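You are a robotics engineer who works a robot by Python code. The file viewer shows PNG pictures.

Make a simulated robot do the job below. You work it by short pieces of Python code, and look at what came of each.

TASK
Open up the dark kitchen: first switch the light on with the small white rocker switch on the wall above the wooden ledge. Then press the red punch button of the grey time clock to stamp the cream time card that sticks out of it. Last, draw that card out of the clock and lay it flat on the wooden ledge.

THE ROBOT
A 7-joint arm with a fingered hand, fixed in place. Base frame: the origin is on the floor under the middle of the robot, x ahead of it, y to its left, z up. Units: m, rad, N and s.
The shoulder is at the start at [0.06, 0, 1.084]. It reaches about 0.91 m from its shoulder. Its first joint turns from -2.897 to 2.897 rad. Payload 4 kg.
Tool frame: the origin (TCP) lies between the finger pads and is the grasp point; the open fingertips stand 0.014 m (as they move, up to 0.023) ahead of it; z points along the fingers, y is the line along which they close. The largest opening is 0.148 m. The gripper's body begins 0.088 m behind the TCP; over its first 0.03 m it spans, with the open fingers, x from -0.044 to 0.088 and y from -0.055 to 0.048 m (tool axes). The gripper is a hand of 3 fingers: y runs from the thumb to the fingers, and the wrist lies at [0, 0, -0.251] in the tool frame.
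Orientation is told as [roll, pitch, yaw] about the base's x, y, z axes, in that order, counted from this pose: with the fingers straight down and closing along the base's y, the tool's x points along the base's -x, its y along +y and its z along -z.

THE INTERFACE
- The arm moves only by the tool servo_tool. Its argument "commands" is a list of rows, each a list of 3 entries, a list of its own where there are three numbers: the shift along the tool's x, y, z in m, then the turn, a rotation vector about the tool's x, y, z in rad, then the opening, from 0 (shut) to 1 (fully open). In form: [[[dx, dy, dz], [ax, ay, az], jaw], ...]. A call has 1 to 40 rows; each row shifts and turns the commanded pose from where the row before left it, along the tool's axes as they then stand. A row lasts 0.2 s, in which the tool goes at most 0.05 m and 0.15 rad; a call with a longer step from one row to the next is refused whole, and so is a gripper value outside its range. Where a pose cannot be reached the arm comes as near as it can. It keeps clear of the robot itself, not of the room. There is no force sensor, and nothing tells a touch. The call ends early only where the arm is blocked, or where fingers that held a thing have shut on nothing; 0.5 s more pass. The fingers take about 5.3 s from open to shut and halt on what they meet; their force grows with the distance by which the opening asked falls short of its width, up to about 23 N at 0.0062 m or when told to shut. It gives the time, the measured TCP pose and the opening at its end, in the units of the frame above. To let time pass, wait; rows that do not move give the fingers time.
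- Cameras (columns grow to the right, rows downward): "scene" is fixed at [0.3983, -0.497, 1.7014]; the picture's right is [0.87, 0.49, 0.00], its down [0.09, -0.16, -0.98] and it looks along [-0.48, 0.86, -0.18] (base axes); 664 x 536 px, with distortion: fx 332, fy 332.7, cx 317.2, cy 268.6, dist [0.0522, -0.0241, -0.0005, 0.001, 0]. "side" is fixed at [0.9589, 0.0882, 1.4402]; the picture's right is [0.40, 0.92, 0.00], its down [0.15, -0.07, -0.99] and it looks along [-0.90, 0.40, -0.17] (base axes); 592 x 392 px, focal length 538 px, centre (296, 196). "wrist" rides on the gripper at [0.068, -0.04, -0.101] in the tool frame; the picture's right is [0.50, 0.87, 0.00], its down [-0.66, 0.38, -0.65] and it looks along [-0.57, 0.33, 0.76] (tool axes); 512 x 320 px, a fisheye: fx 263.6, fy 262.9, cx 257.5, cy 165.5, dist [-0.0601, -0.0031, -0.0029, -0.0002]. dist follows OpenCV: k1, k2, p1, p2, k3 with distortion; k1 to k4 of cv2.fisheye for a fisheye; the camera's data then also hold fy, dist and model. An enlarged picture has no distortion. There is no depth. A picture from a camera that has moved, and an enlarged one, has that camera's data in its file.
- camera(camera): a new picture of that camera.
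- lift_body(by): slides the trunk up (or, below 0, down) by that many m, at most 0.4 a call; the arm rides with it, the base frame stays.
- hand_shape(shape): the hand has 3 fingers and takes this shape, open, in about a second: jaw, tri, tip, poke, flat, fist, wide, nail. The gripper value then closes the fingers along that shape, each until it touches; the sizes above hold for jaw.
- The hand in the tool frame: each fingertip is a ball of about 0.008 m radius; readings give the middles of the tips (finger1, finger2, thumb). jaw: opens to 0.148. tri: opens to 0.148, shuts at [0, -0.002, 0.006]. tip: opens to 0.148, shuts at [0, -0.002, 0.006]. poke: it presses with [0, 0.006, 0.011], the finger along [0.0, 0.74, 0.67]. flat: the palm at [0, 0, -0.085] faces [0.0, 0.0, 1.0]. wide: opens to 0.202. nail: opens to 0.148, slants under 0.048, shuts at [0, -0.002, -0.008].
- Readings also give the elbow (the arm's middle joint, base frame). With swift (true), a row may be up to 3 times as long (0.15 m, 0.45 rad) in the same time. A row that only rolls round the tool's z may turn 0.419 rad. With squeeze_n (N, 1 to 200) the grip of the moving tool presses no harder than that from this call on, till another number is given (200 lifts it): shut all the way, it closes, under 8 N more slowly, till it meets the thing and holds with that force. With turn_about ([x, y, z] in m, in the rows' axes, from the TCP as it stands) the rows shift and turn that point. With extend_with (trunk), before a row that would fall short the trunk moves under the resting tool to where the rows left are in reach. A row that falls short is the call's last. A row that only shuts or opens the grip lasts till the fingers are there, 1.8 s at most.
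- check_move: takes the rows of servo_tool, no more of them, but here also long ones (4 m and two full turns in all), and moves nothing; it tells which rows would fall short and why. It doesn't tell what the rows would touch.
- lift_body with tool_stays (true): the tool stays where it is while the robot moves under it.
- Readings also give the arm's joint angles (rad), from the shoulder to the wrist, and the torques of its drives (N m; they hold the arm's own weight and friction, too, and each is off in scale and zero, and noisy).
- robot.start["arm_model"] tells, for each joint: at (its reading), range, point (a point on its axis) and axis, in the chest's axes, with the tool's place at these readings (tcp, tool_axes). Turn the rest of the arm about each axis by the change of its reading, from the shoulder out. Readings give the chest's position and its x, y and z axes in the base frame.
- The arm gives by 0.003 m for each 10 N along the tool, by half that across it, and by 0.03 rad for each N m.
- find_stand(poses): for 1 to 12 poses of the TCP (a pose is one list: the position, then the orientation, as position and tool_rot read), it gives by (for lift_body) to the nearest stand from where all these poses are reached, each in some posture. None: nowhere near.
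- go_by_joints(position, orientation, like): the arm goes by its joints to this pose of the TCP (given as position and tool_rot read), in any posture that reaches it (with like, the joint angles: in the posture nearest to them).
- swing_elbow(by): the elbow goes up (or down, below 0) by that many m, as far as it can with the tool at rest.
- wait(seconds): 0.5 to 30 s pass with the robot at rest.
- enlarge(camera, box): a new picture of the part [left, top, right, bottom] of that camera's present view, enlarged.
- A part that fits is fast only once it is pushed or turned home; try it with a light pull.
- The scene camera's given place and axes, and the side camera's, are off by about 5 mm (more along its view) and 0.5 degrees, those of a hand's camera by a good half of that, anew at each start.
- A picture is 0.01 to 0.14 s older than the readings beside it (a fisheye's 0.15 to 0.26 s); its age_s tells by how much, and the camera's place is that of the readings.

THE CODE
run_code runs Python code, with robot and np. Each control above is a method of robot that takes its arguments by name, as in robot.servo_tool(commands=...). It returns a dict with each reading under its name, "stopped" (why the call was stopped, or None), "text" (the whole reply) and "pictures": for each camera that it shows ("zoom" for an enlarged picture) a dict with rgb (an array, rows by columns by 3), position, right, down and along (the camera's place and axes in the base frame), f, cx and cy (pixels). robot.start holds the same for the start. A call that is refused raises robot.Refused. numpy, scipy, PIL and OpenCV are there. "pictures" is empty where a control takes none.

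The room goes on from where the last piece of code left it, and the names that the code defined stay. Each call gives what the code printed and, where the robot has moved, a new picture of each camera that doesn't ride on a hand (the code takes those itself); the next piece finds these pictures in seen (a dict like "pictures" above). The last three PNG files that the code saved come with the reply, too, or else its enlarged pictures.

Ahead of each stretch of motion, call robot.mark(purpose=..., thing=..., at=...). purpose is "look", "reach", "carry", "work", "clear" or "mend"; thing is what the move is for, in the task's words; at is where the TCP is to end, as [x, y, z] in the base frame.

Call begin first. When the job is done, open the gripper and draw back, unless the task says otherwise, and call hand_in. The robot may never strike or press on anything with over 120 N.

Request:
begin()

```text
The code runs in /workdir/runs/start0.
time_s: 0.0
position: [0.3245, 0.227, 1.3342]
tool_rot: [0.001, -0.003, -0.001]
width: 0.1477
shape: jaw
fingertips: [[0.0711, 0.0405, 0.0052], [-0.0712, 0.0403, 0.0062], [0.0006, -0.0822, 0.006]]
joint angles: [-0.702, 0.103, 0.005, 1.026, -0.002, 2.011, -0.864]
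joint torques: [-0.84, -9.24, -1.1, -4.85, -0.06, 0.04, 0.13]
elbow: [0.116, 0.0481, 1.4161]
trunk travel left (down, up): [-0.519, 0.071]
chest position: [0.0004, 0.0003, 1.0826]
chest axes: [[1.0, 0.0, 0.0], [0.0, 1.0, -0.0001], [0.0, 0.0001, 1.0]]
at 0 s; pictures: scene, side
```

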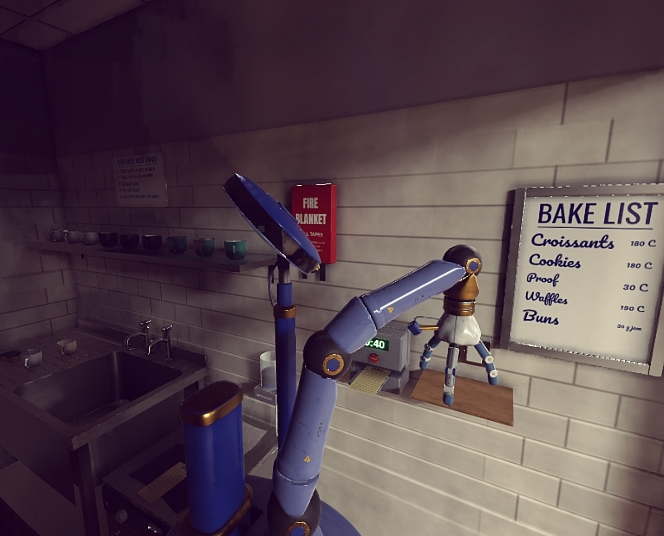

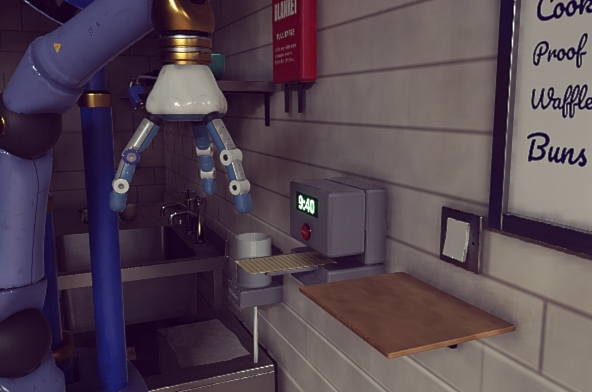

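```python
from PIL import Image
import json
s=robot.start
print({k:v for k,v in s.items() if k not in('pictures','text')})
for k,p in s['pictures'].items():
    print(k,{a:b for a,b in p.items() if a!='rgb'})
def save(p,name,scale=1):
    im=Image.fromarray(np.asarray(p['rgb']).astype(np.uint8))
    if scale!=1: im=im.resize((int(im.width*scale),int(im.height*scale)),Image.LANCZOS)
    im.save(name)
z1=robot.enlarge(camera='side',box=[220,150,400,310])['pictures']['zoom']
z2=robot.enlarge(camera='side',box=[400,180,540,300])['pictures']['zoom']
z3=robot.enlarge(camera='scene',box=[330,300,530,440])['pictures']['zoom']
for z in (z1,z2,z3): print({a:b for a,b in z.items() if a!='rgb'},z['rgb'].shape)
save(z1,'z1.png');save(z2,'z2.png');save(z3,'z3.png')
```

```text
{'stopped': None, 'time_s': 0.0, 'position': [0.3245, 0.227, 1.3342], 'tool_rot': [0.001, -0.003, -0.001], 'width': 0.1477, 'shape': 'jaw', 'fingertips': [[0.0711, 0.0405, 0.0052], [-0.0712, 0.0403, 0.0062], [0.0006, -0.0822, 0.006]], 'joint angles': [-0.702, 0.103, 0.005, 1.026, -0.002, 2.011, -0.864], 'joint torques': [-0.84, -9.24, -1.1, -4.85, -0.06, 0.04, 0.13], 'elbow': [0.116, 0.0481, 1.4161], 'trunk travel left (down, up)': [-0.519, 0.071], 'chest position': [0.0004, 0.0003, 1.0826], 'chest axes': [[1.0, 0.0, 0.0], [0.0, 1.0, -0.0001], [0.0, 0.0001, 1.0]], 'arm_model': {'at': [-0.7011, 0.10245, 0.00593, 1.02695, -0.00105, 2.00992, -0.86446], 'range': [[-2.86234, 2.86234], [-1.46608, 2.05949], [-2.56563, 2.56563], [0.03491, 2.56563], [-2.86234, 2.86234], [-2.00713, 2.00713], [-3.00197, 3.00197]], 'point': [[0.06, -0.0001, -0.1617], [0.06, -0.0001, 0.0002], [0.0679, 0.0065, 0.1006], [0.1139, 0.0456, 0.3313], [0.1732, 0.0962, 0.4085], [0.3244, 0.2253, 0.5025], [0.3246, 0.2254, 0.4325]], 'axis': [[0.0, 0.0001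, -1.0], [-0.6451, 0.7641, 0.0001], [0.0781, 0.0659, 0.9948], [-0.6495, 0.7603, 0.0007], [0.6876, 0.587, 0.4272], [-0.6492, 0.7606, -0.0002], [0.0019, 0.0013, -1.0]], 'slides': [False, False, False, False, False, False, False], 'tcp': [0.3249, 0.2257, 0.2518], 'tool_axes': [[-1.0, -0.0002, -0.0019], [-0.0002, 1.0, 0.0013], [0.0019, 0.0013, -1.0]]}}
scene {'position': array([ 0.3983, -0.497 ,  1.7014]), 'right': array([0.8713, 0.4908, 0.    ]), 'down': array([ 0.0898, -0.1594, -0.9831]), 'along': array([-0.4825,  0.8566, -0.1829]), 'f': 332.0, 'cx': 317.2, 'cy': 268.6, 'fy': 332.7, 'dist': array([ 0.0522, -0.0241, -0.0005,  0.001 ,  0.    ]), 'model': 'radial', 'age_s': 0.098}
wrist {'position': array([0.2554, 0.1857, 1.4359]), 'right': array([-0.5003,  0.8659,  0.0016]), 'down': array([0.655 , 0.3771, 0.6548]), 'along': array([ 0.5664,  0.3286, -0.7558]), 'f': 263.6, 'cx': 257.5, 'cy': 165.5, 'fy': 262.9, 'dist': array([-0.0601, -0.0031, -0.0029, -0.0002]), 'model': 'fisheye', 'age_s': 0.201}
side {'position': array([0.9589, 0.0882, 1.4402]), 'right': array([0.4032, 0.9151, 0.    ]), 'down': array([ 0.1522, -0.0671, -0.9861]), 'along': array([-0.9023,  0.3976, -0.1663]), 'f': 538.5, 'cx': 296.0, 'cy': 196.0, 'age_s': 0.122}
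{'position': array([0.9589, 0.0882, 1.4402]), 'right': array([0.4032, 0.9151, 0.    ]), 'down': array([ 0.1522, -0.0671, -0.9861]), 'along': array([-0.9023,  0.3976, -0.1663]), 'f': 1319.3, 'cx': 261.7, 'cy': 112.7, 'age_s': 0.122} (392, 592, 3)
{'position': array([0.9589, 0.0882, 1.4402]), 'right': array([0.4032, 0.9151, 0.    ]), 'down': array([ 0.1522, -0.0671, -0.9861]), 'along': array([-0.9023,  0.3976, -0.1663]), 'f': 1759.1, 'cx': -272.4, 'cy': 52.3, 'age_s': 0.122} (392, 592, 3)
{'position': array([ 0.3983, -0.497 ,  1.7014]), 'right': array([0.8713, 0.4908, 0.    ]), 'down': array([ 0.0898, -0.1594, -0.9831]), 'along': array([-0.4825,  0.8566, -0.1829]), 'f': 1123.4, 'cx': -42.7, 'cy': -70.3, 'age_s': 0.098} (536, 664, 3)
at 0 s; pictures: z1.png, z2.png, z3.png
```

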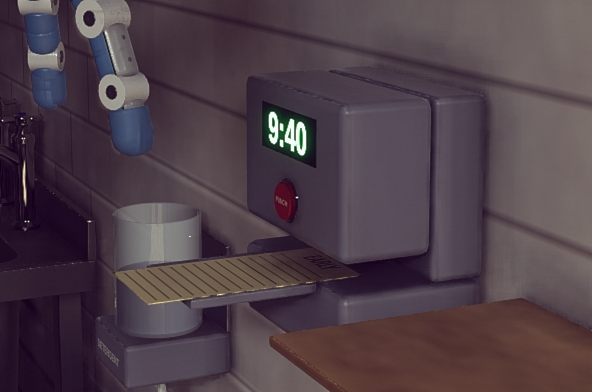

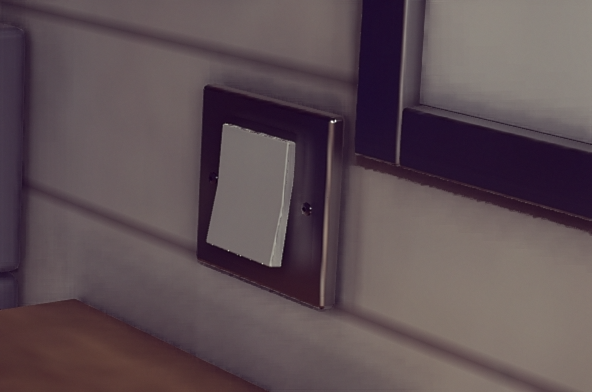

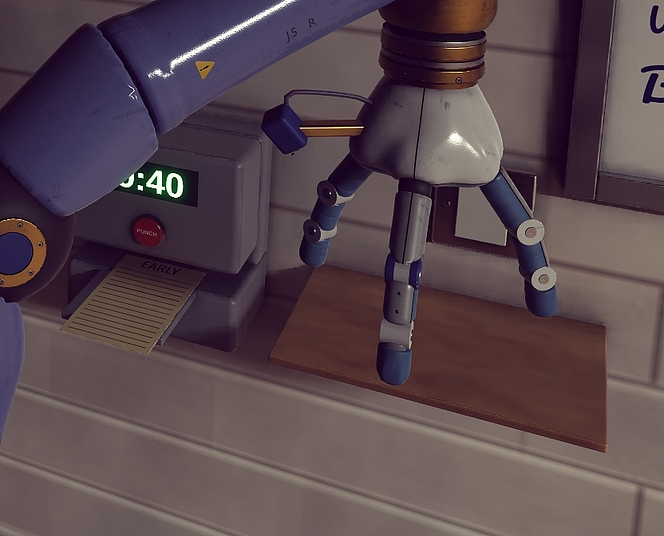

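```python
import cv2
def gam(p,name,g=0.6,scale=1):
    a=(255*(np.asarray(p['rgb'])/255.)**g).astype(np.uint8)
    im=Image.fromarray(a)
    if scale!=1: im=im.resize((int(im.width*scale),int(im.height*scale)),Image.LANCZOS)
    im.save(name)
def ray(p,uv):
    uv=np.array(uv,float)
    fy=p.get('fy',p['f'])
    K=np.array([[p['f'],0,p['cx']],[0,fy,p['cy']],[0,0,1.]])
    if p.get('dist') is not None:
        if p.get('model')=='fisheye':
            xy=cv2.fisheye.undistortPoints(uv.reshape(1,1,2),K,np.array(p['dist'],float)).ravel()
        else:
            xy=cv2.undistortPoints(uv.reshape(1,1,2),K,np.array(p['dist'],float)).ravel()
    else:
        xy=np.array([(uv[0]-p['cx'])/p['f'],(uv[1]-p['cy'])/fy])
    d=np.array(p['along'])+xy[0]*np.array(p['right'])+xy[1]*np.array(p['down'])
    return np.array(p['position'],float),d/np.linalg.norm(d)
def proj(p,X):
    X=np.atleast_2d(np.array(X,float))-np.array(p['position'])
    c=np.stack([X@p['right'],X@p['down'],X@p['along']],1)
    fy=p.get('fy',p['f'])
    K=np.array([[p['f'],0,p['cx']],[0,fy,p['cy']],[0,0,1.]])
    if p.get('dist') is not None:
        if p.get('model')=='fisheye':
            uv,_=cv2.fisheye.projectPoints(c.reshape(-1,1,3),np.zeros(3),np.zeros(3),K,np.array(p['dist'],float))
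        else:
            uv,_=cv2.projectPoints(c.reshape(-1,1,3),np.zeros(3),np.zeros(3),K,np.array(p['dist'],float))
        return uv.reshape(-1,2)
    return np.stack([p['cx']+p['f']*c[:,0]/c[:,2],p['cy']+fy*c[:,1]/c[:,2]],1)
def tri(*obs):
    A=np.zeros((3,3));b=np.zeros(3);rs=[]
    for p,uv in obs:
        o,d=ray(p,uv);M=np.eye(3)-np.outer(d,d);A+=M;b+=M@o;rs.append((o,M))
    X=np.linalg.solve(A,b)
    return X,[float(np.linalg.norm(M@(X-o))) for o,M in rs]
def onplane(p,uv,n,c):
    o,d=ray(p,uv);n=np.array(n,float);t=(c-n@o)/(n@d);return o+t*d
np.set_printoptions(precision=4,suppress=True)
w0=robot.camera(camera='wrist')['pictures']['wrist']
gam(w0,'w0.png',0.7,2)
z4=robot.enlarge(camera='scene',box=[340,325,420,400])['pictures']['zoom']
z5=robot.enlarge(camera='scene',box=[440,325,520,395])['pictures']['zoom']
gam(z4,'z4.png',0.7,1.5);gam(z5,'z5.png',0.7,1.5)
for nm,a,b in [('button',(z1,(283,202)),(z3,(147,232))),('card far corner',(z1,(115,272)),(z3,(61,329))),('card near corner',(z1,(148,304)),(z3,(148,354))),('ledge fl',(z1,(270,336)),(z3,(270,358))),('ledge bl',(z1,(522,298)),(z3,(315,262))),('ledge fr',(s['pictures']['side'],(389,353)),(z3,(607,446))),('ledge br',(s['pictures']['side'],(515,325)),(z3,(606,327))),('rocker bl',(z2,(207,241)),(z3,(456,235))),('rocker br',(z2,(272,266)),(z3,(505,246)))]:
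    print(nm,*tri(a,b))
```

```text
button [0.0499 0.5067 1.2007] [0.0002460747974112014, 0.00024607479741081635]
card far corner [0.014  0.3807 1.1493] [0.00059231266314944, 0.0005923126631494491]
card near corner [0.099  0.3786 1.1496] [0.00010342551288401046, 0.00010342551288410374]
ledge fl [0.1935 0.431  1.1475] [0.0010093534424556907, 0.0010093534424557523]
ledge bl [0.1892 0.6342 1.147 ] [0.00046478041464754913, 0.00046478041464774944]
ledge fr [0.4529 0.4323 1.1488] [9.241723832934715e-05, 9.241723832937488e-05]
ledge br [0.4528 0.6314 1.1495] [0.0005291115493156371, 0.0005291115493156413]
rocker bl [0.3215 0.6136 1.2167] [5.1913038858432086e-05, 5.191303885862515e-05]
rocker br [0.364  0.6152 1.2155] [0.0005136836560521524, 0.0005136836560520555]
at 0 s; pictures: w0.png, z4.png, z5.png
```

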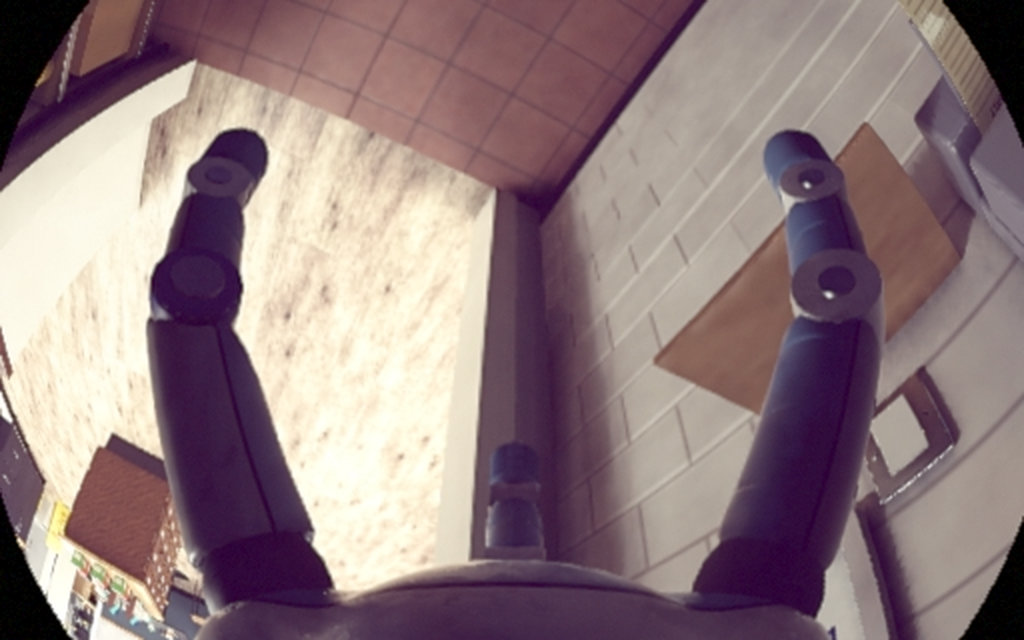

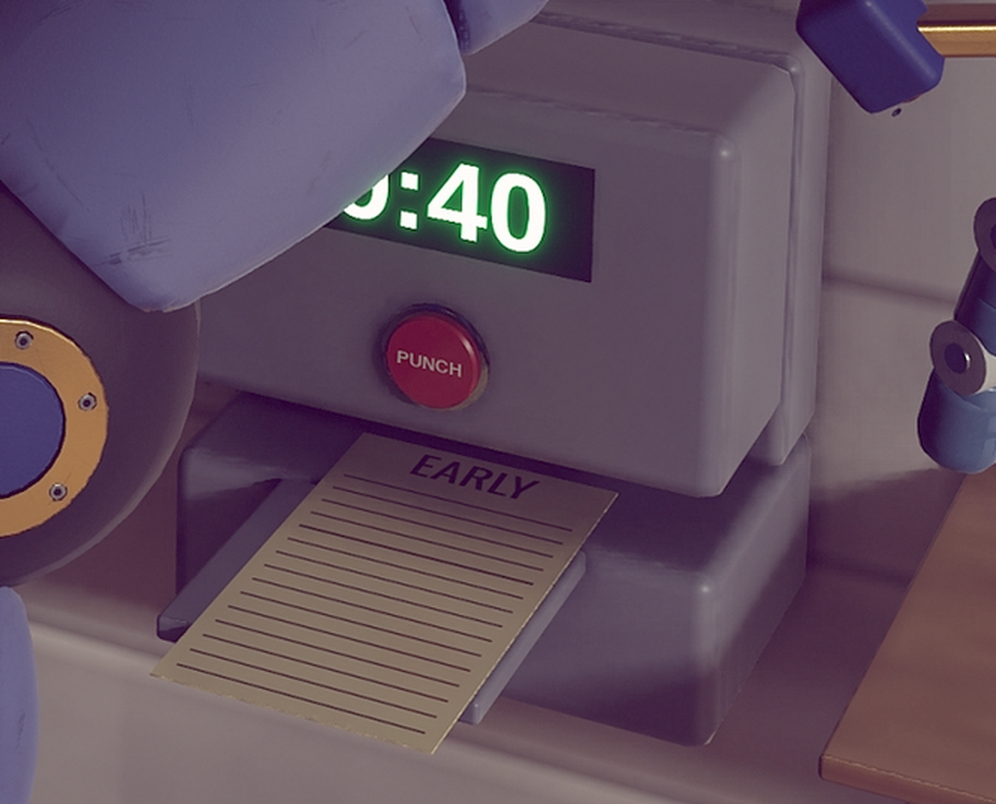

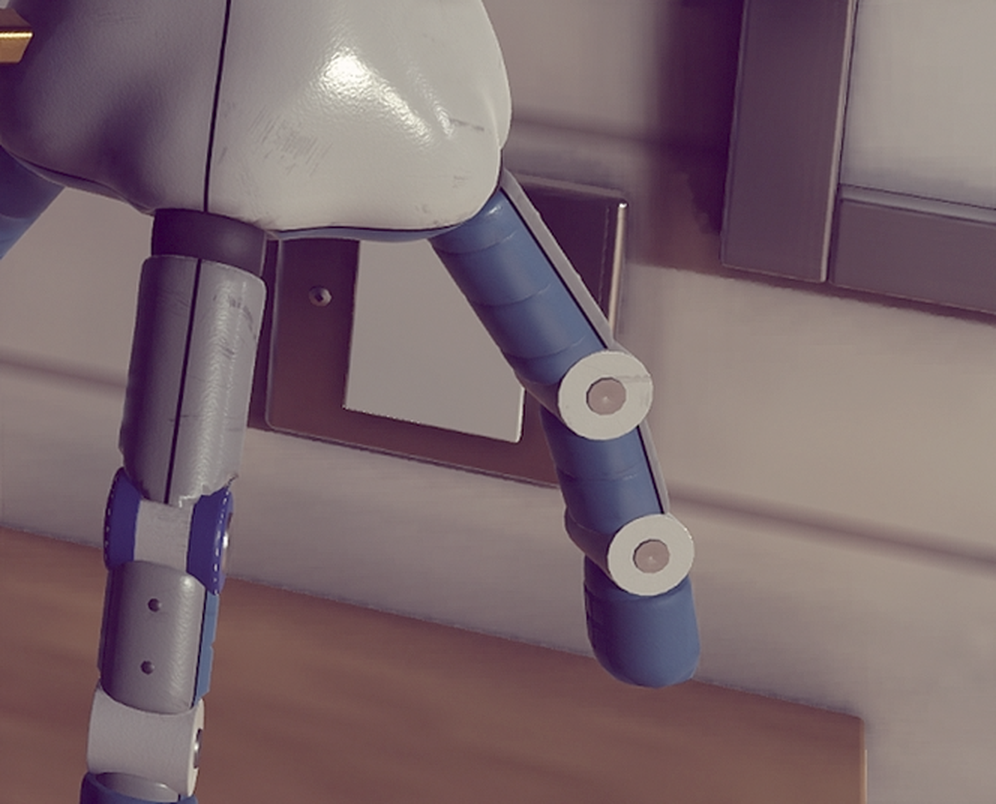

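```python
z6=robot.enlarge(camera='side',box=[425,200,505,280])['pictures']['zoom']
z7=robot.enlarge(camera='side',box=[230,220,345,295])['pictures']['zoom']
z8=robot.enlarge(camera='side',box=[90,60,290,230])['pictures']['zoom']
gam(z6,'z6.png',0.6,2);gam(z7,'z7.png',0.6,2);gam(z8,'z8.png',0.6,2)
```

```text
at 0 s; pictures: z6.png, z7.png, z8.png
```

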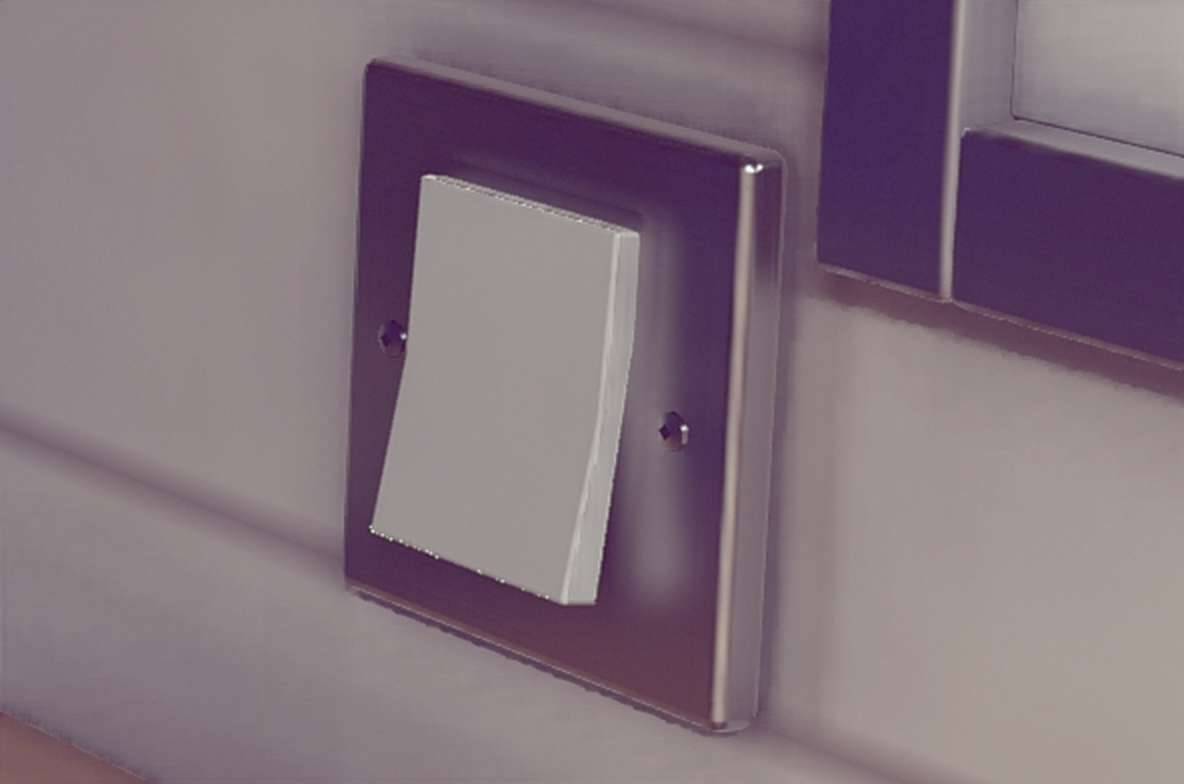

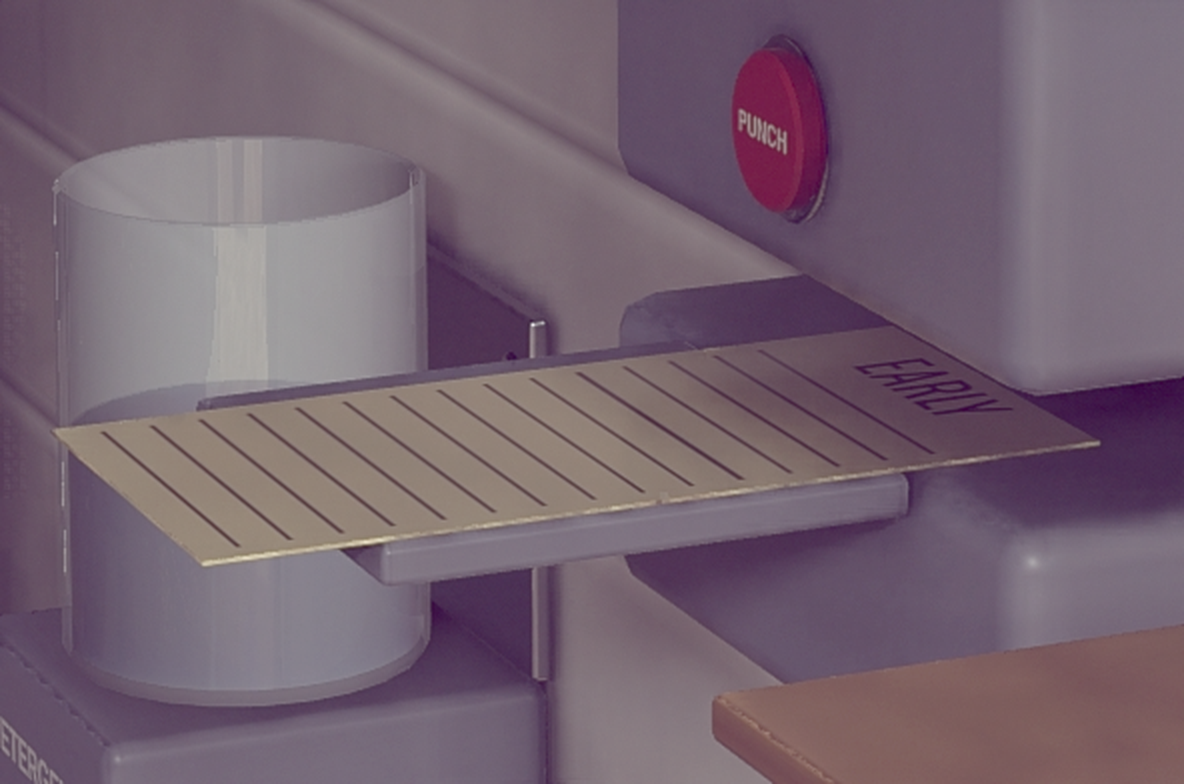

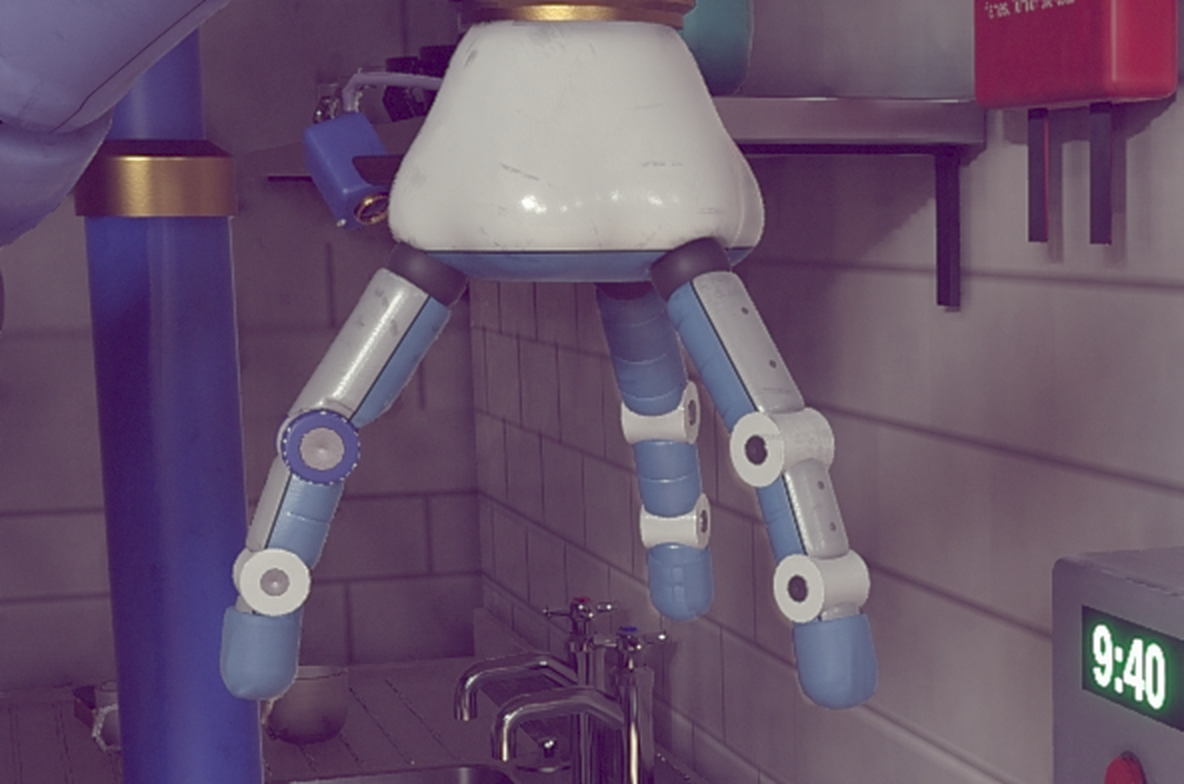

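```python
from scipy.spatial.transform import Rotation as Rot
R0=np.diag([-1.,1,-1])
def Rof(rpy): return Rot.from_euler('xyz',rpy).as_matrix()@R0
def rpyof(R): return Rot.from_matrix(R@R0.T).as_euler('xyz')
def pose(r): return np.array(r['position'],float),Rof(r['tool_rot'])
P,R=pose(s)
tips=P+np.array(s['fingertips'])@R.T
print(tips)
print('z8',proj(z8,tips)*2);print('z3',proj(z3,tips));print('z5',proj(z5,tips)*1.5)
def U(uv,k): return ((uv[0]+.5)/k-.5,(uv[1]+.5)/k-.5)
for nm,a,b in [('button',(z7,U((762,131),2)),(z4,U((429,363),1.5))),
 ('card fl',(z7,U((52,431),2)),(z4,U((151,675),1.5))),
 ('card fr',(z7,U((204,563),2)),(z4,U((433,753),1.5))),
 ('card br',(z7,U((1100,441),2)),(z4,U((618,492),1.5))),
 ('tray fr bottom',(z7,U((386,584),2)),(z4,U((474,724),1.5))),
 ('tray br top',(z7,U((906,477),2)),(z4,U((585,555),1.5))),
 ('tray fl top',(z7,U((198,402),2)),(z4,U((158,618),1.5))),
 ('base fr top',(z7,U((1031,562),2)),(z4,U((703,587),1.5))),
 ('head fr bottom',(z7,U((1025,390),2)),(z4,U((708,496),1.5))),
 ('ledge fl top',(z7,U((713,695),2)),(z4,U((820,759),1.5))),
 ('rocker bl',(z6,U((370,529),2)),(z5,U((344,406),1.5))),
 ('rocker br',(z6,U((563,602),2)),(z5,U((517,441),1.5))),
 ('screw l',(z6,U((390,338),2)),(z5,U((319,296),1.5))),
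 ('plate tr',(z6,U((752,168),2)),(z5,U((622,204),1.5))),
 ('plate bl',(z6,U((346,584),2)),(z5,U((268,424),1.5))),
 ]:
    print(nm,*tri(a,b))
for uv in [(615,232),(598,420),(563,602),(596,602)]:
    print(onplane(z6,U(uv,2),[1,0,0],0.364))
```

```text
[[0.2535 0.2676 1.3288]
 [0.3958 0.2672 1.3283]
 [0.3238 0.1448 1.3281]]
z8 [[669.5423 594.4465]
 [818.2079 679.8092]
 [254.8782 667.9224]]
z3 [[310.1329 257.5198]
 [535.7751 309.4722]
 [386.9544 372.8673]]
z5 [[-151.319   482.3604]
 [ 623.3142  660.714 ]
 [ 112.4105  878.3504]]
button [0.0502 0.505  1.2015] [0.000437385930540438, 0.000437385930540318]
card fl [0.0137 0.3787 1.1493] [0.00037216214229979575, 0.0003721621422999811]
card fr [0.0988 0.379  1.1494] [2.3056360670501624e-05, 2.3056360670334995e-05]
card br [0.0983 0.5507 1.1497] [0.0004067582522101815, 0.0004067582522104921]
tray fr bottom [0.0995 0.4115 1.1416] [0.00011332351591681178, 0.00011332351591678587]
tray br top [0.1005 0.5102 1.1482] [0.0007846541986135429, 0.0007846541986137298]
tray fl top [0.0014 0.4111 1.1478] [0.0003048497317594638, 0.0003048497317597182]
base fr top [0.1353 0.5178 1.1424] [8.501863555077537e-06, 8.501863554907687e-06]
head fr bottom [0.1359 0.5158 1.1736] [0.00012363459638672092, 0.0001236345963866506]
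ledge fl top [0.1923 0.4315 1.1481] [0.0003775024081495911, 0.0003775024081495045]
rocker bl [0.32  0.614 1.216] [6.322104047324633e-05, 6.322104047320412e-05]
rocker br [0.3637 0.6143 1.216 ] [0.00011545345655175729, 0.00011545345655200256]
screw l [0.3106 0.6238 1.2432] [0.0004031340175970497, 0.00040313401759705563]
plate tr [0.3832 0.6275 1.2842] [0.00026744540419482713, 0.00026744540419451905]
plate bl [0.2999 0.6263 1.2004] [6.565892282181568e-05, 6.56589228216826e-05]
[0.364  0.6202 1.2718]
[0.364  0.6189 1.2435]
[0.364  0.6142 1.2162]
[0.364  0.6204 1.2154]
at 0 s; pictures: none, as the robot has not moved
```

```python
from scipy.spatial.transform import Slerp
def Rtool(roll,yaw,pitch=0): return Rof([np.radians(roll),np.radians(pitch),np.radians(yaw)])
def rows_from(P,R,poses):
    rows=[]
    for Pn,Rn,j in poses:
        d=R.T@(np.array(Pn)-P); a=Rot.from_matrix(R.T@Rn).as_rotvec()
        rows.append([d.tolist(),a.tolist(),float(j)]);P=np.array(Pn,float);R=Rn
    return rows
P,R=pose(s)
for ysw,yb,yc in [(0,0,30),(0,15,40),(0,15,45),(0,20,55)]:
    ps=[([0.34,0.56,1.225],Rtool(55,ysw),1),([0.34,0.605,1.225],Rtool(55,ysw),1),([0.30,0.47,1.225],Rtool(55,ysw),1),
    ([0.05,0.45,1.2],Rtool(55,yb),1),([0.05,0.495,1.2],Rtool(55,yb),1),([0.09,0.35,1.2],Rtool(80,yc),1),([0.095,0.35,1.15],Rtool(90,yc),.3),([0.06,0.39,1.15],Rtool(90,yc),.3),
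    ([0.06,0.33,1.15],Rtool(90,yc),0),([0.3,0.33,1.17],Rtool(90,yc),0),([0.32,0.41,1.15],Rtool(90,yc),0),([0.32,0.46,1.15],Rtool(90,yc),0)]
    c=robot.check_move(commands=rows_from(P,R,ps))
    print(ysw,yb,yc,c['text'])
print(c)
```

```text
0 0 30 would fall short: row 7, 8, 9, 10 (row 7: joint 4 at its end (1 is at the shoulder); short by 0.048 m and 0.157 rad; another posture of the arm reaches the last pose; with extend_with the robot looks for a place from which the rows are in reach)
fingertips at the last pose, as now bent (base frame): [[0.255, 0.428, 1.192], [0.378, 0.499, 1.192], [0.317, 0.464, 1.069]]
0 15 40 would fall short: row 9 (row 9: joint 4 at its end (1 is at the shoulder); short by 0.052 m and 0.0 rad; another posture of the arm reaches the last pose; with extend_with the robot looks for a place from which the rows are in reach)
fingertips at the last pose, as now bent (base frame): [[0.262, 0.418, 1.192], [0.37, 0.509, 1.192], [0.316, 0.463, 1.069]]
0 15 45 would fall short: row 9 (row 9: joint 4 at its end (1 is at the shoulder); short by 0.022 m and 0.0 rad; another posture of the arm reaches the last pose; with extend_with the robot looks for a place from which the rows are in reach)
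fingertips at the last pose, as now bent (base frame): [[0.266, 0.413, 1.192], [0.366, 0.513, 1.192], [0.316, 0.463, 1.069]]
0 20 55 every row is in reach
fingertips at the last pose, as now bent (base frame): [[0.275, 0.404, 1.192], [0.356, 0.521, 1.192], [0.315, 0.462, 1.069]]
{'stopped': None, 'text': 'every row is in reach\nfingertips at the last pose, as now bent (base frame): [[0.275, 0.404, 1.192], [0.356, 0.521, 1.192], [0.315, 0.462, 1.069]]', 'every row is in reach': '', 'fingertips at the last pose, as now bent (base frame)': [[0.275, 0.404, 1.192], [0.356, 0.521, 1.192], [0.315, 0.462, 1.069]], 'pictures': {}}
at 0 s; pictures: scene, side
```

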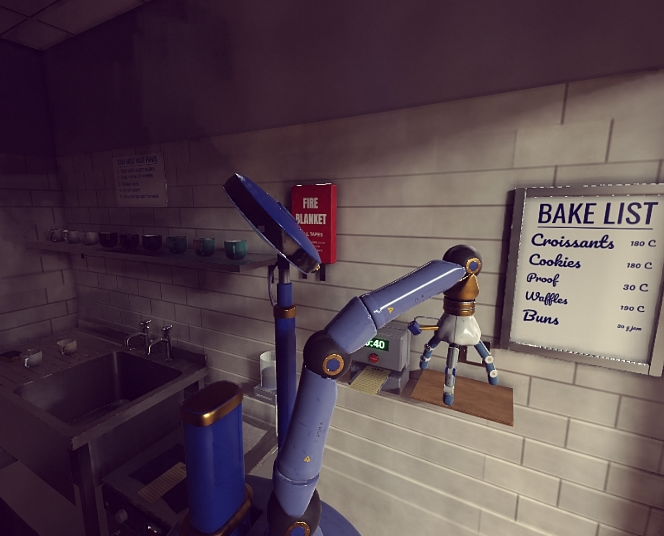

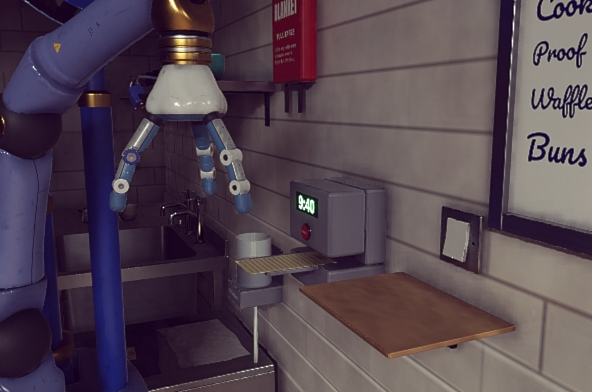

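```python
def pl(P,R): return [list(map(float,P)),list(map(float,rpyof(R)))]
for yc in (20,25,30):
    ps=[([0.342,0.612,1.225],Rtool(60,-8)),([0.05,0.5,1.2],Rtool(60,10)),([0.06,0.39,1.15],Rtool(90,yc)),([0.06,0.33,1.15],Rtool(90,yc)),([0.32,0.46,1.15],Rtool(90,yc))]
    try: print(yc,robot.find_stand(poses=[sum(pl(*p),[]) for p in ps])['text'])
    except Exception as e: print(e)
z=robot.enlarge(camera='scene',box=[60,330,400,536])['pictures']['zoom'];gam(z,'a.png',0.5,1.5)
gam(s['pictures']['side'],'b.png',0.5,2)
```

```text
20 by: None
25 by: None
30 by: None
at 0 s; pictures: scene, side, a.png, b.png
```

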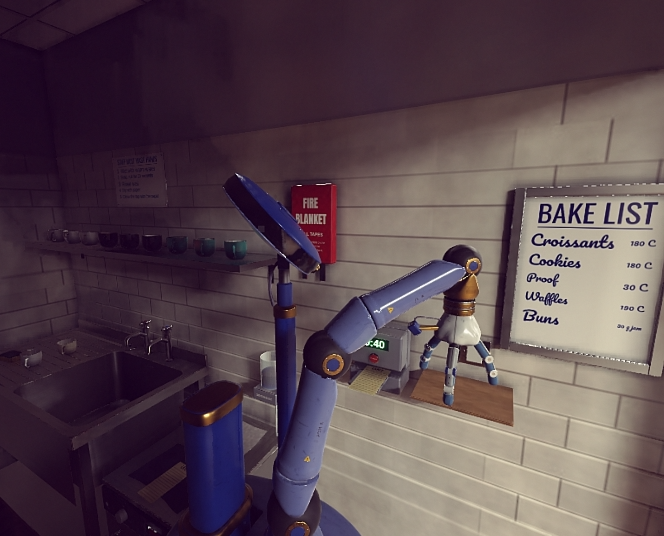

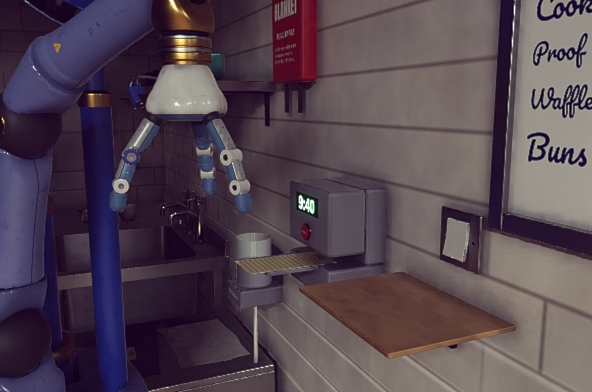

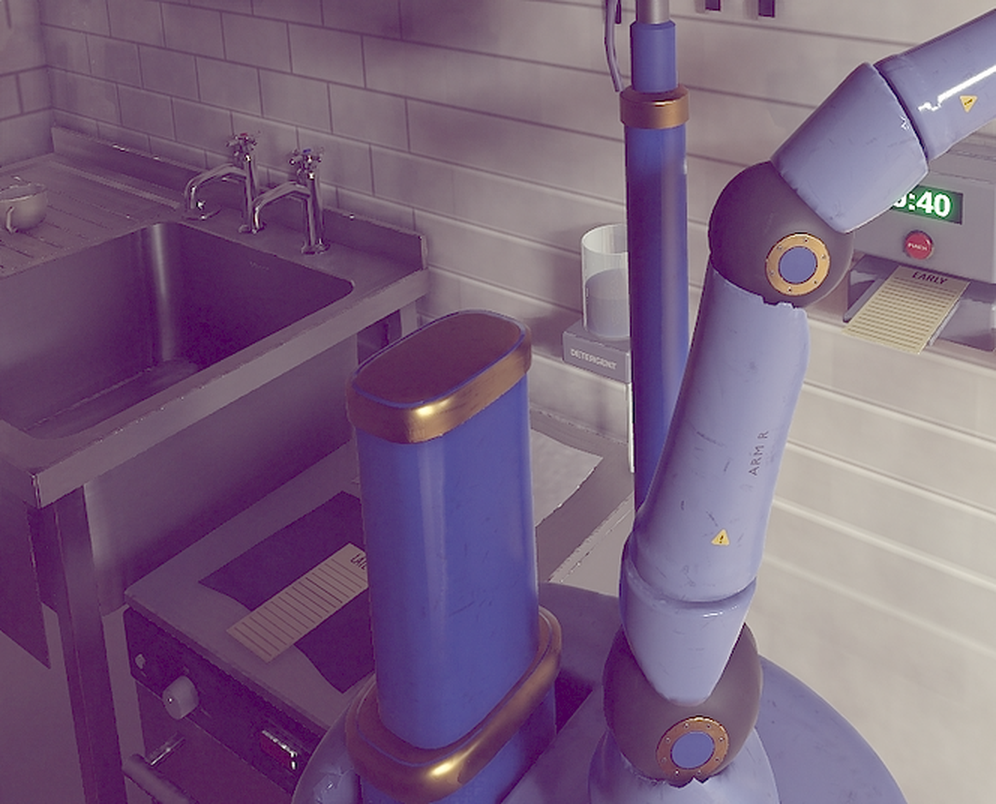

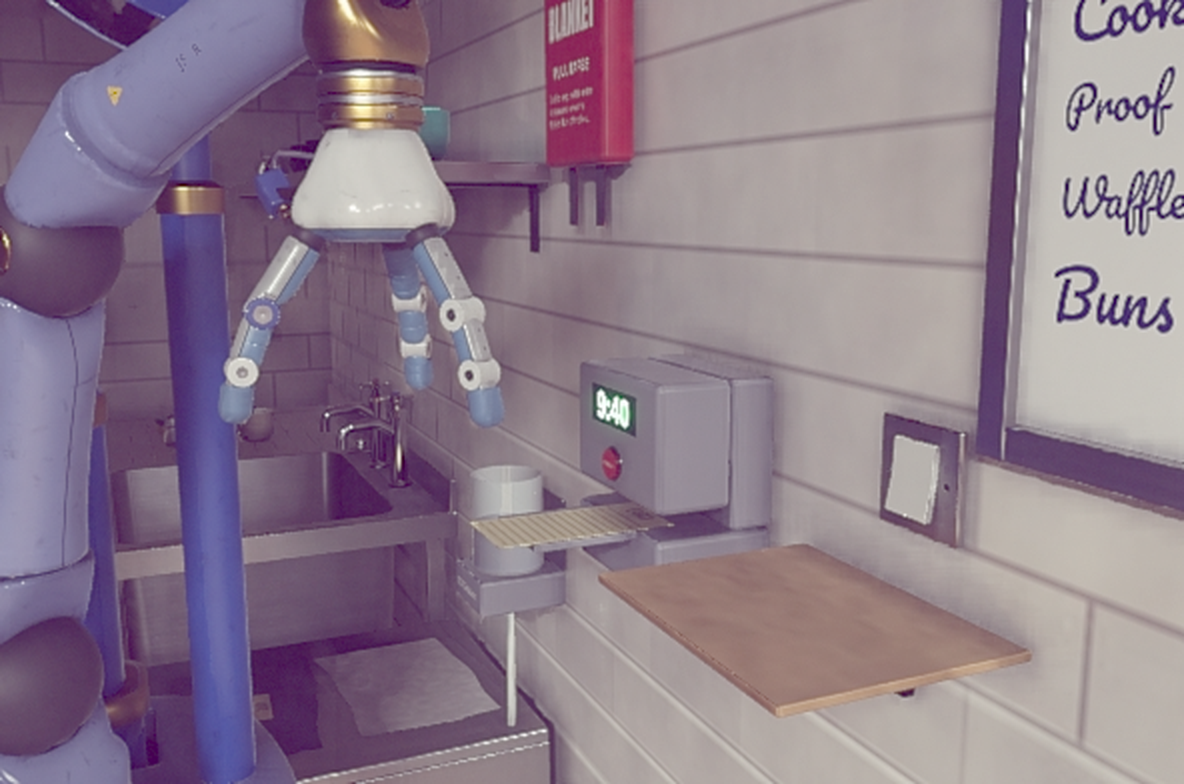

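```python
print('mast collar',tri((s['pictures']['side'],(95,99)),(s['pictures']['scene'],(286,312))))
def fs(ps):
    return robot.find_stand(poses=[sum(pl(*p),[]) for p in ps])['by']
print('switch',[fs([([0.342,0.612,1.225],Rtool(r,-8))]) for r in (45,60,70)])
print('button',[fs([([0.05,0.5,1.2],Rtool(60,y))]) for y in (0,10,20,30)])
for yc in (20,30,35,40,45,50,55,60):
    a=[([0.06,0.39,1.15],Rtool(90,yc))];b=[([0.06,0.335,1.15],Rtool(90,yc))];c=[([0.32,0.45,1.15],Rtool(90,yc))]
    print(yc,fs(a),fs(b),fs(c),fs(a+b+c),fs(a+b+c+[([0.342,0.612,1.225],Rtool(60,-8))]))
```

```text
mast collar (array([-0.0546,  0.1512,  1.4487]), [0.0023582525610974987, 0.002358252561097506])
switch [0.0, 0.0, 0.0]
button [0.0, 0.0, 0.0, 0.0]
20 -0.2 -0.2 0.0 -0.2 None
30 -0.1 -0.2 0.0 -0.2 None
35 -0.1 -0.2 0.0 -0.2 None
40 0.0 -0.1 0.0 -0.1 -0.1
45 0.0 -0.1 0.0 -0.1 -0.1
50 0.0 0.0 0.0 0.0 0.0
55 0.0 0.0 0.0 0.0 0.0
60 0.0 0.0 0.0 0.0 0.0
at 0 s; pictures: scene, side
```

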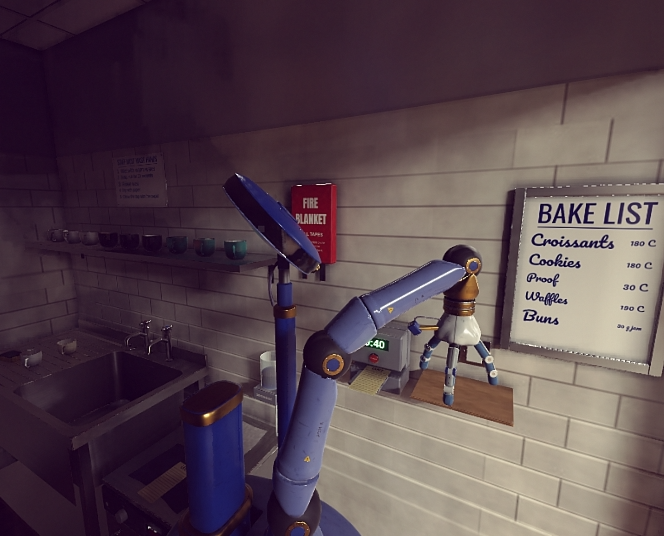

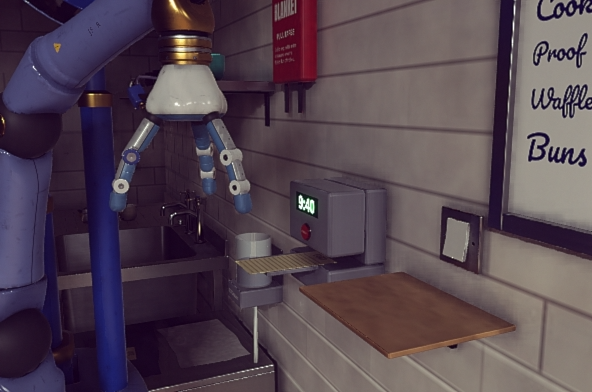

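```python
sd=s['pictures']['side'];sc=s['pictures']['scene']
X,e=tri((sd,U((440,637),2)),(z,U((490,418),1.5)))
X2,e2=tri((sd,U((500,709),2)),(z,U((602,459),1.5)))
print(X2,e2)
edge=[onplane(sd,U(uv,2),[0,0,1],X2[2]) for uv in [(548,730),(300,778)]]
print(edge)
if max(e[0] for e in edge)<-0.25:
    robot.mark(purpose='reach',thing='white rocker switch',at=[0.340,0.603,1.223])
    r=robot.lift_body(by=-0.16);print(r['text'])
    r=robot.hand_shape(shape='poke');print(r['text'])
    z=robot.enlarge(camera='side',box=[90,200,290,392])['pictures']['zoom'];gam(z,'a.png',0.6,2)
    z=robot.enlarge(camera='scene',box=[390,350,520,480])['pictures']['zoom'];gam(z,'b.png',0.6,1.5)
    gam(robot.camera(camera='wrist')['pictures']['wrist'],'c.png',0.7,2)
```

```text
[-0.4575  0.5625  0.7146] [0.001718383258505312, 0.001718383258505256]
[array([-0.3711,  0.6053,  0.7146]), array([-0.3788,  0.2629,  0.7146])]
time_s: 2.5
position: [0.3255, 0.2257, 1.1747]
tool_rot: [0.001, -0.003, -0.001]
width: 0.1477
shape: jaw
fingertips: [[0.0711, 0.0405, 0.0052], [-0.0712, 0.0403, 0.0062], [0.0006, -0.0822, 0.006]]
joint angles: [-0.698, 0.105, 0.009, 1.025, -0.002, 2.011, -0.866]
joint torques: [-0.81, -9.78, -0.88, -4.7, -0.12, -0.01, 0.13]
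elbow: [0.1117, 0.0443, 1.2564]
trunk travel left (down, up): [-0.359, 0.231]
chest position: [-0.0005, 0.0009, 0.9225]
chest axes: [[1.0, 0.0, 0.0], [0.0, 1.0, -0.0001], [0.0, 0.0001, 1.0]]
time_s: 4.1
position: [0.3255, 0.2257, 1.1745]
tool_rot: [0.001, -0.003, -0.001]
width: 0.0001
shape: poke
fingertips: [[0.0157, 0.0092, -0.0306], [-0.015, 0.0078, -0.0296], [-0.0002, 0.0019, 0.0048]]
joint angles: [-0.698, 0.103, 0.009, 1.026, -0.002, 2.011, -0.866]
joint torques: [-0.89, -9.41, -1.0, -4.74, -0.11, 0.02, 0.13]
elbow: [0.1117, 0.0443, 1.2564]
trunk travel left (down, up): [-0.359, 0.231]
chest position: [-0.0005, 0.0009, 0.9225]
chest axes: [[1.0, 0.0, 0.0], [0.0, 1.0, -0.0001], [0.0, 0.0001, 1.0]]
at 4 s; pictures: scene, side, a.png, b.png, c.png
```

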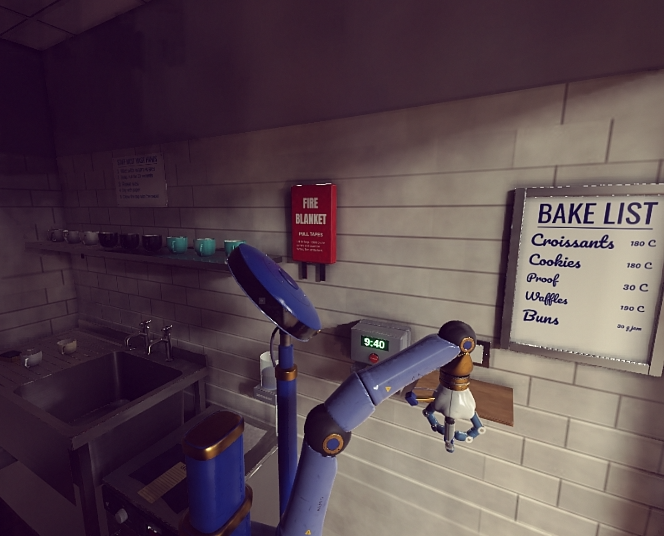

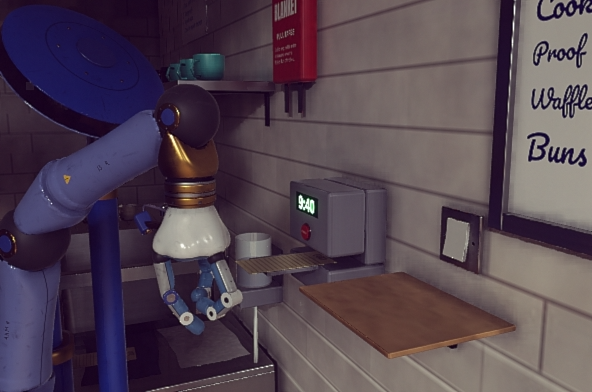

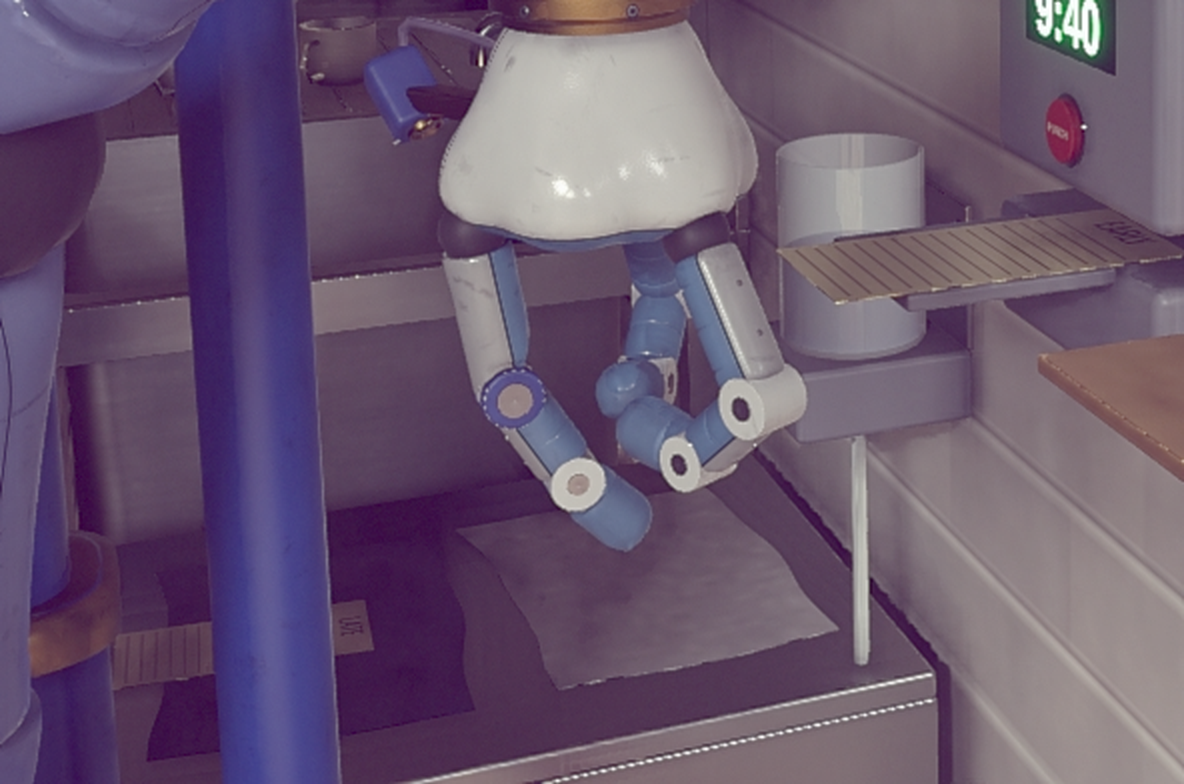

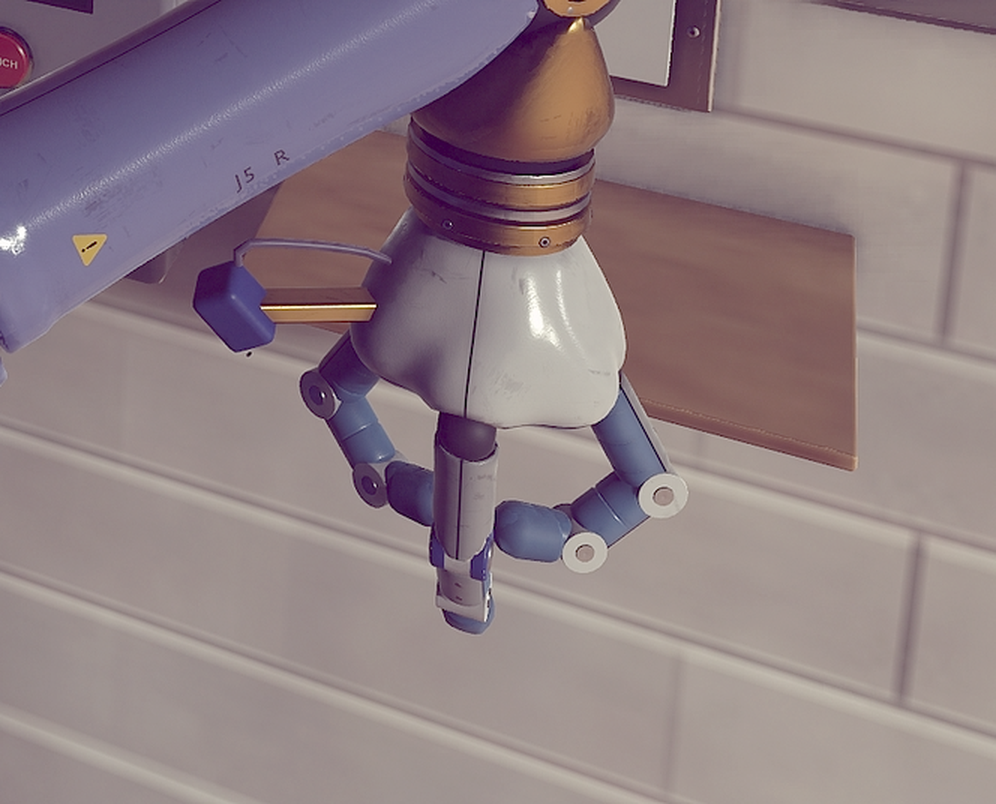

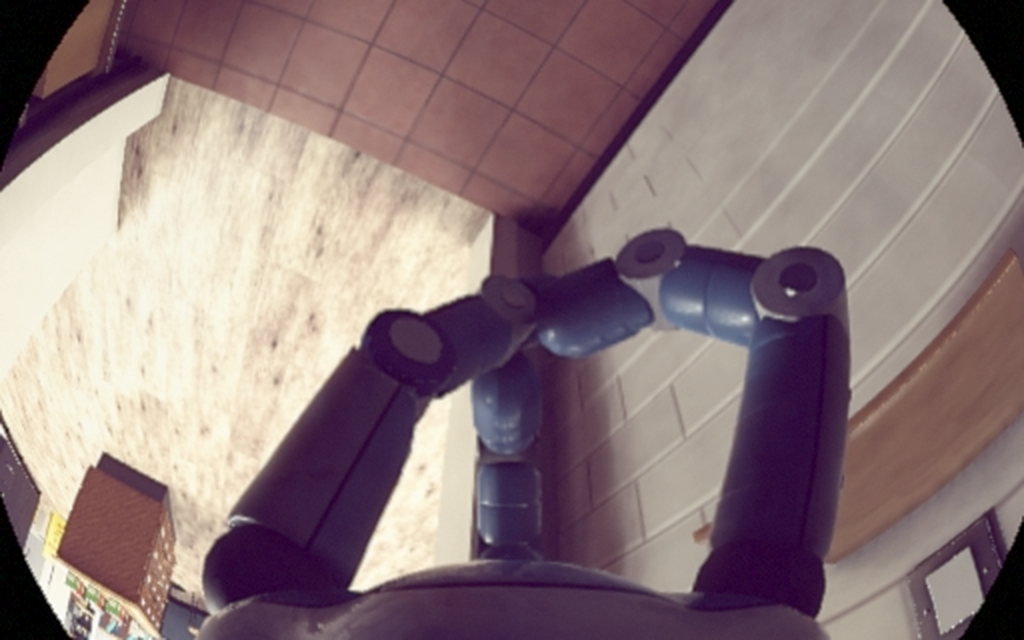

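```python
za=robot.enlarge(camera='side',box=[90,200,290,392])['pictures']['zoom']
zb=robot.enlarge(camera='scene',box=[390,350,520,480])['pictures']['zoom']
P,R=pose(r)
tips=P+np.array(r['fingertips'])@R.T
print(proj(za,tips)*2+.5,proj(zb,tips)*1.5+.25)
for nm,a,b in [('tip',(620,519),(468,610)),('dist',(679,465),(585,553)),('mid',(740,407),(663,495))]:
    X,e=tri((za,U(a,2)),(zb,U(b,1.5)));print(nm,X,R.T@(X-P),e)
for ph,yb,yc in [(70,0,25),(70,0,30),(70,4,30),(72,4,35)]:
    ps=[([0.335,0.42,1.225],Rtool(50,0),1),([0.34,0.56,1.225],Rtool(ph,0),1),([0.34,0.61,1.225],Rtool(ph,0),1),([0.30,0.47,1.225],Rtool(ph,0),1),
    ([0.05,0.45,1.2],Rtool(ph,yb),1),([0.05,0.50,1.2],Rtool(ph,yb),1),([0.09,0.35,1.2],Rtool(80,yc),1),([0.085,0.35,1.146],Rtool(90,yc),.3),([0.06,0.39,1.146],Rtool(90,yc),.3),
    ([0.06,0.33,1.146],Rtool(90,yc),0),([0.3,0.33,1.17],Rtool(90,yc),0),([0.32,0.41,1.146],Rtool(90,yc),0),([0.32,0.46,1.146],Rtool(90,yc),0)]
    c=robot.check_move(commands=rows_from(P,R,ps))
    print(ph,yb,yc,c['text'])
```

```text
[[614.8853 380.6839]
 [634.4273 416.724 ]
 [607.1963 511.1479]] [[422.1896 497.2577]
 [511.9939 529.4905]
 [458.74   611.0958]]
tip [0.3285 0.2311 1.1682] [-0.003   0.0054  0.0063] [0.0005486833917330133, 0.0005486833917328759]
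dist [0.3642 0.241  1.1975] [-0.0387  0.0154 -0.0228] [0.0009888806148882505, 0.0009888806148881067]
mid [0.3864 0.2532 1.2208] [-0.061   0.0276 -0.046 ] [0.0008750405101204376, 0.0008750405101202225]
70 0 25 every row is in reach
fingertips at the last pose, as now bent (base frame): [[0.318, 0.425, 1.156], [0.345, 0.439, 1.155], [0.317, 0.465, 1.149]]
70 0 30 every row is in reach
fingertips at the last pose, as now bent (base frame): [[0.321, 0.425, 1.156], [0.347, 0.442, 1.155], [0.317, 0.464, 1.149]]
70 4 30 every row is in reach
fingertips at the last pose, as now bent (base frame): [[0.321, 0.425, 1.156], [0.347, 0.442, 1.155], [0.317, 0.464, 1.149]]
72 4 35 every row is in reach
fingertips at the last pose, as now bent (base frame): [[0.324, 0.426, 1.156], [0.349, 0.444, 1.155], [0.316, 0.464, 1.149]]
at 4 s; pictures: scene, side, 075_zoom.png, 076_zoom.png
```

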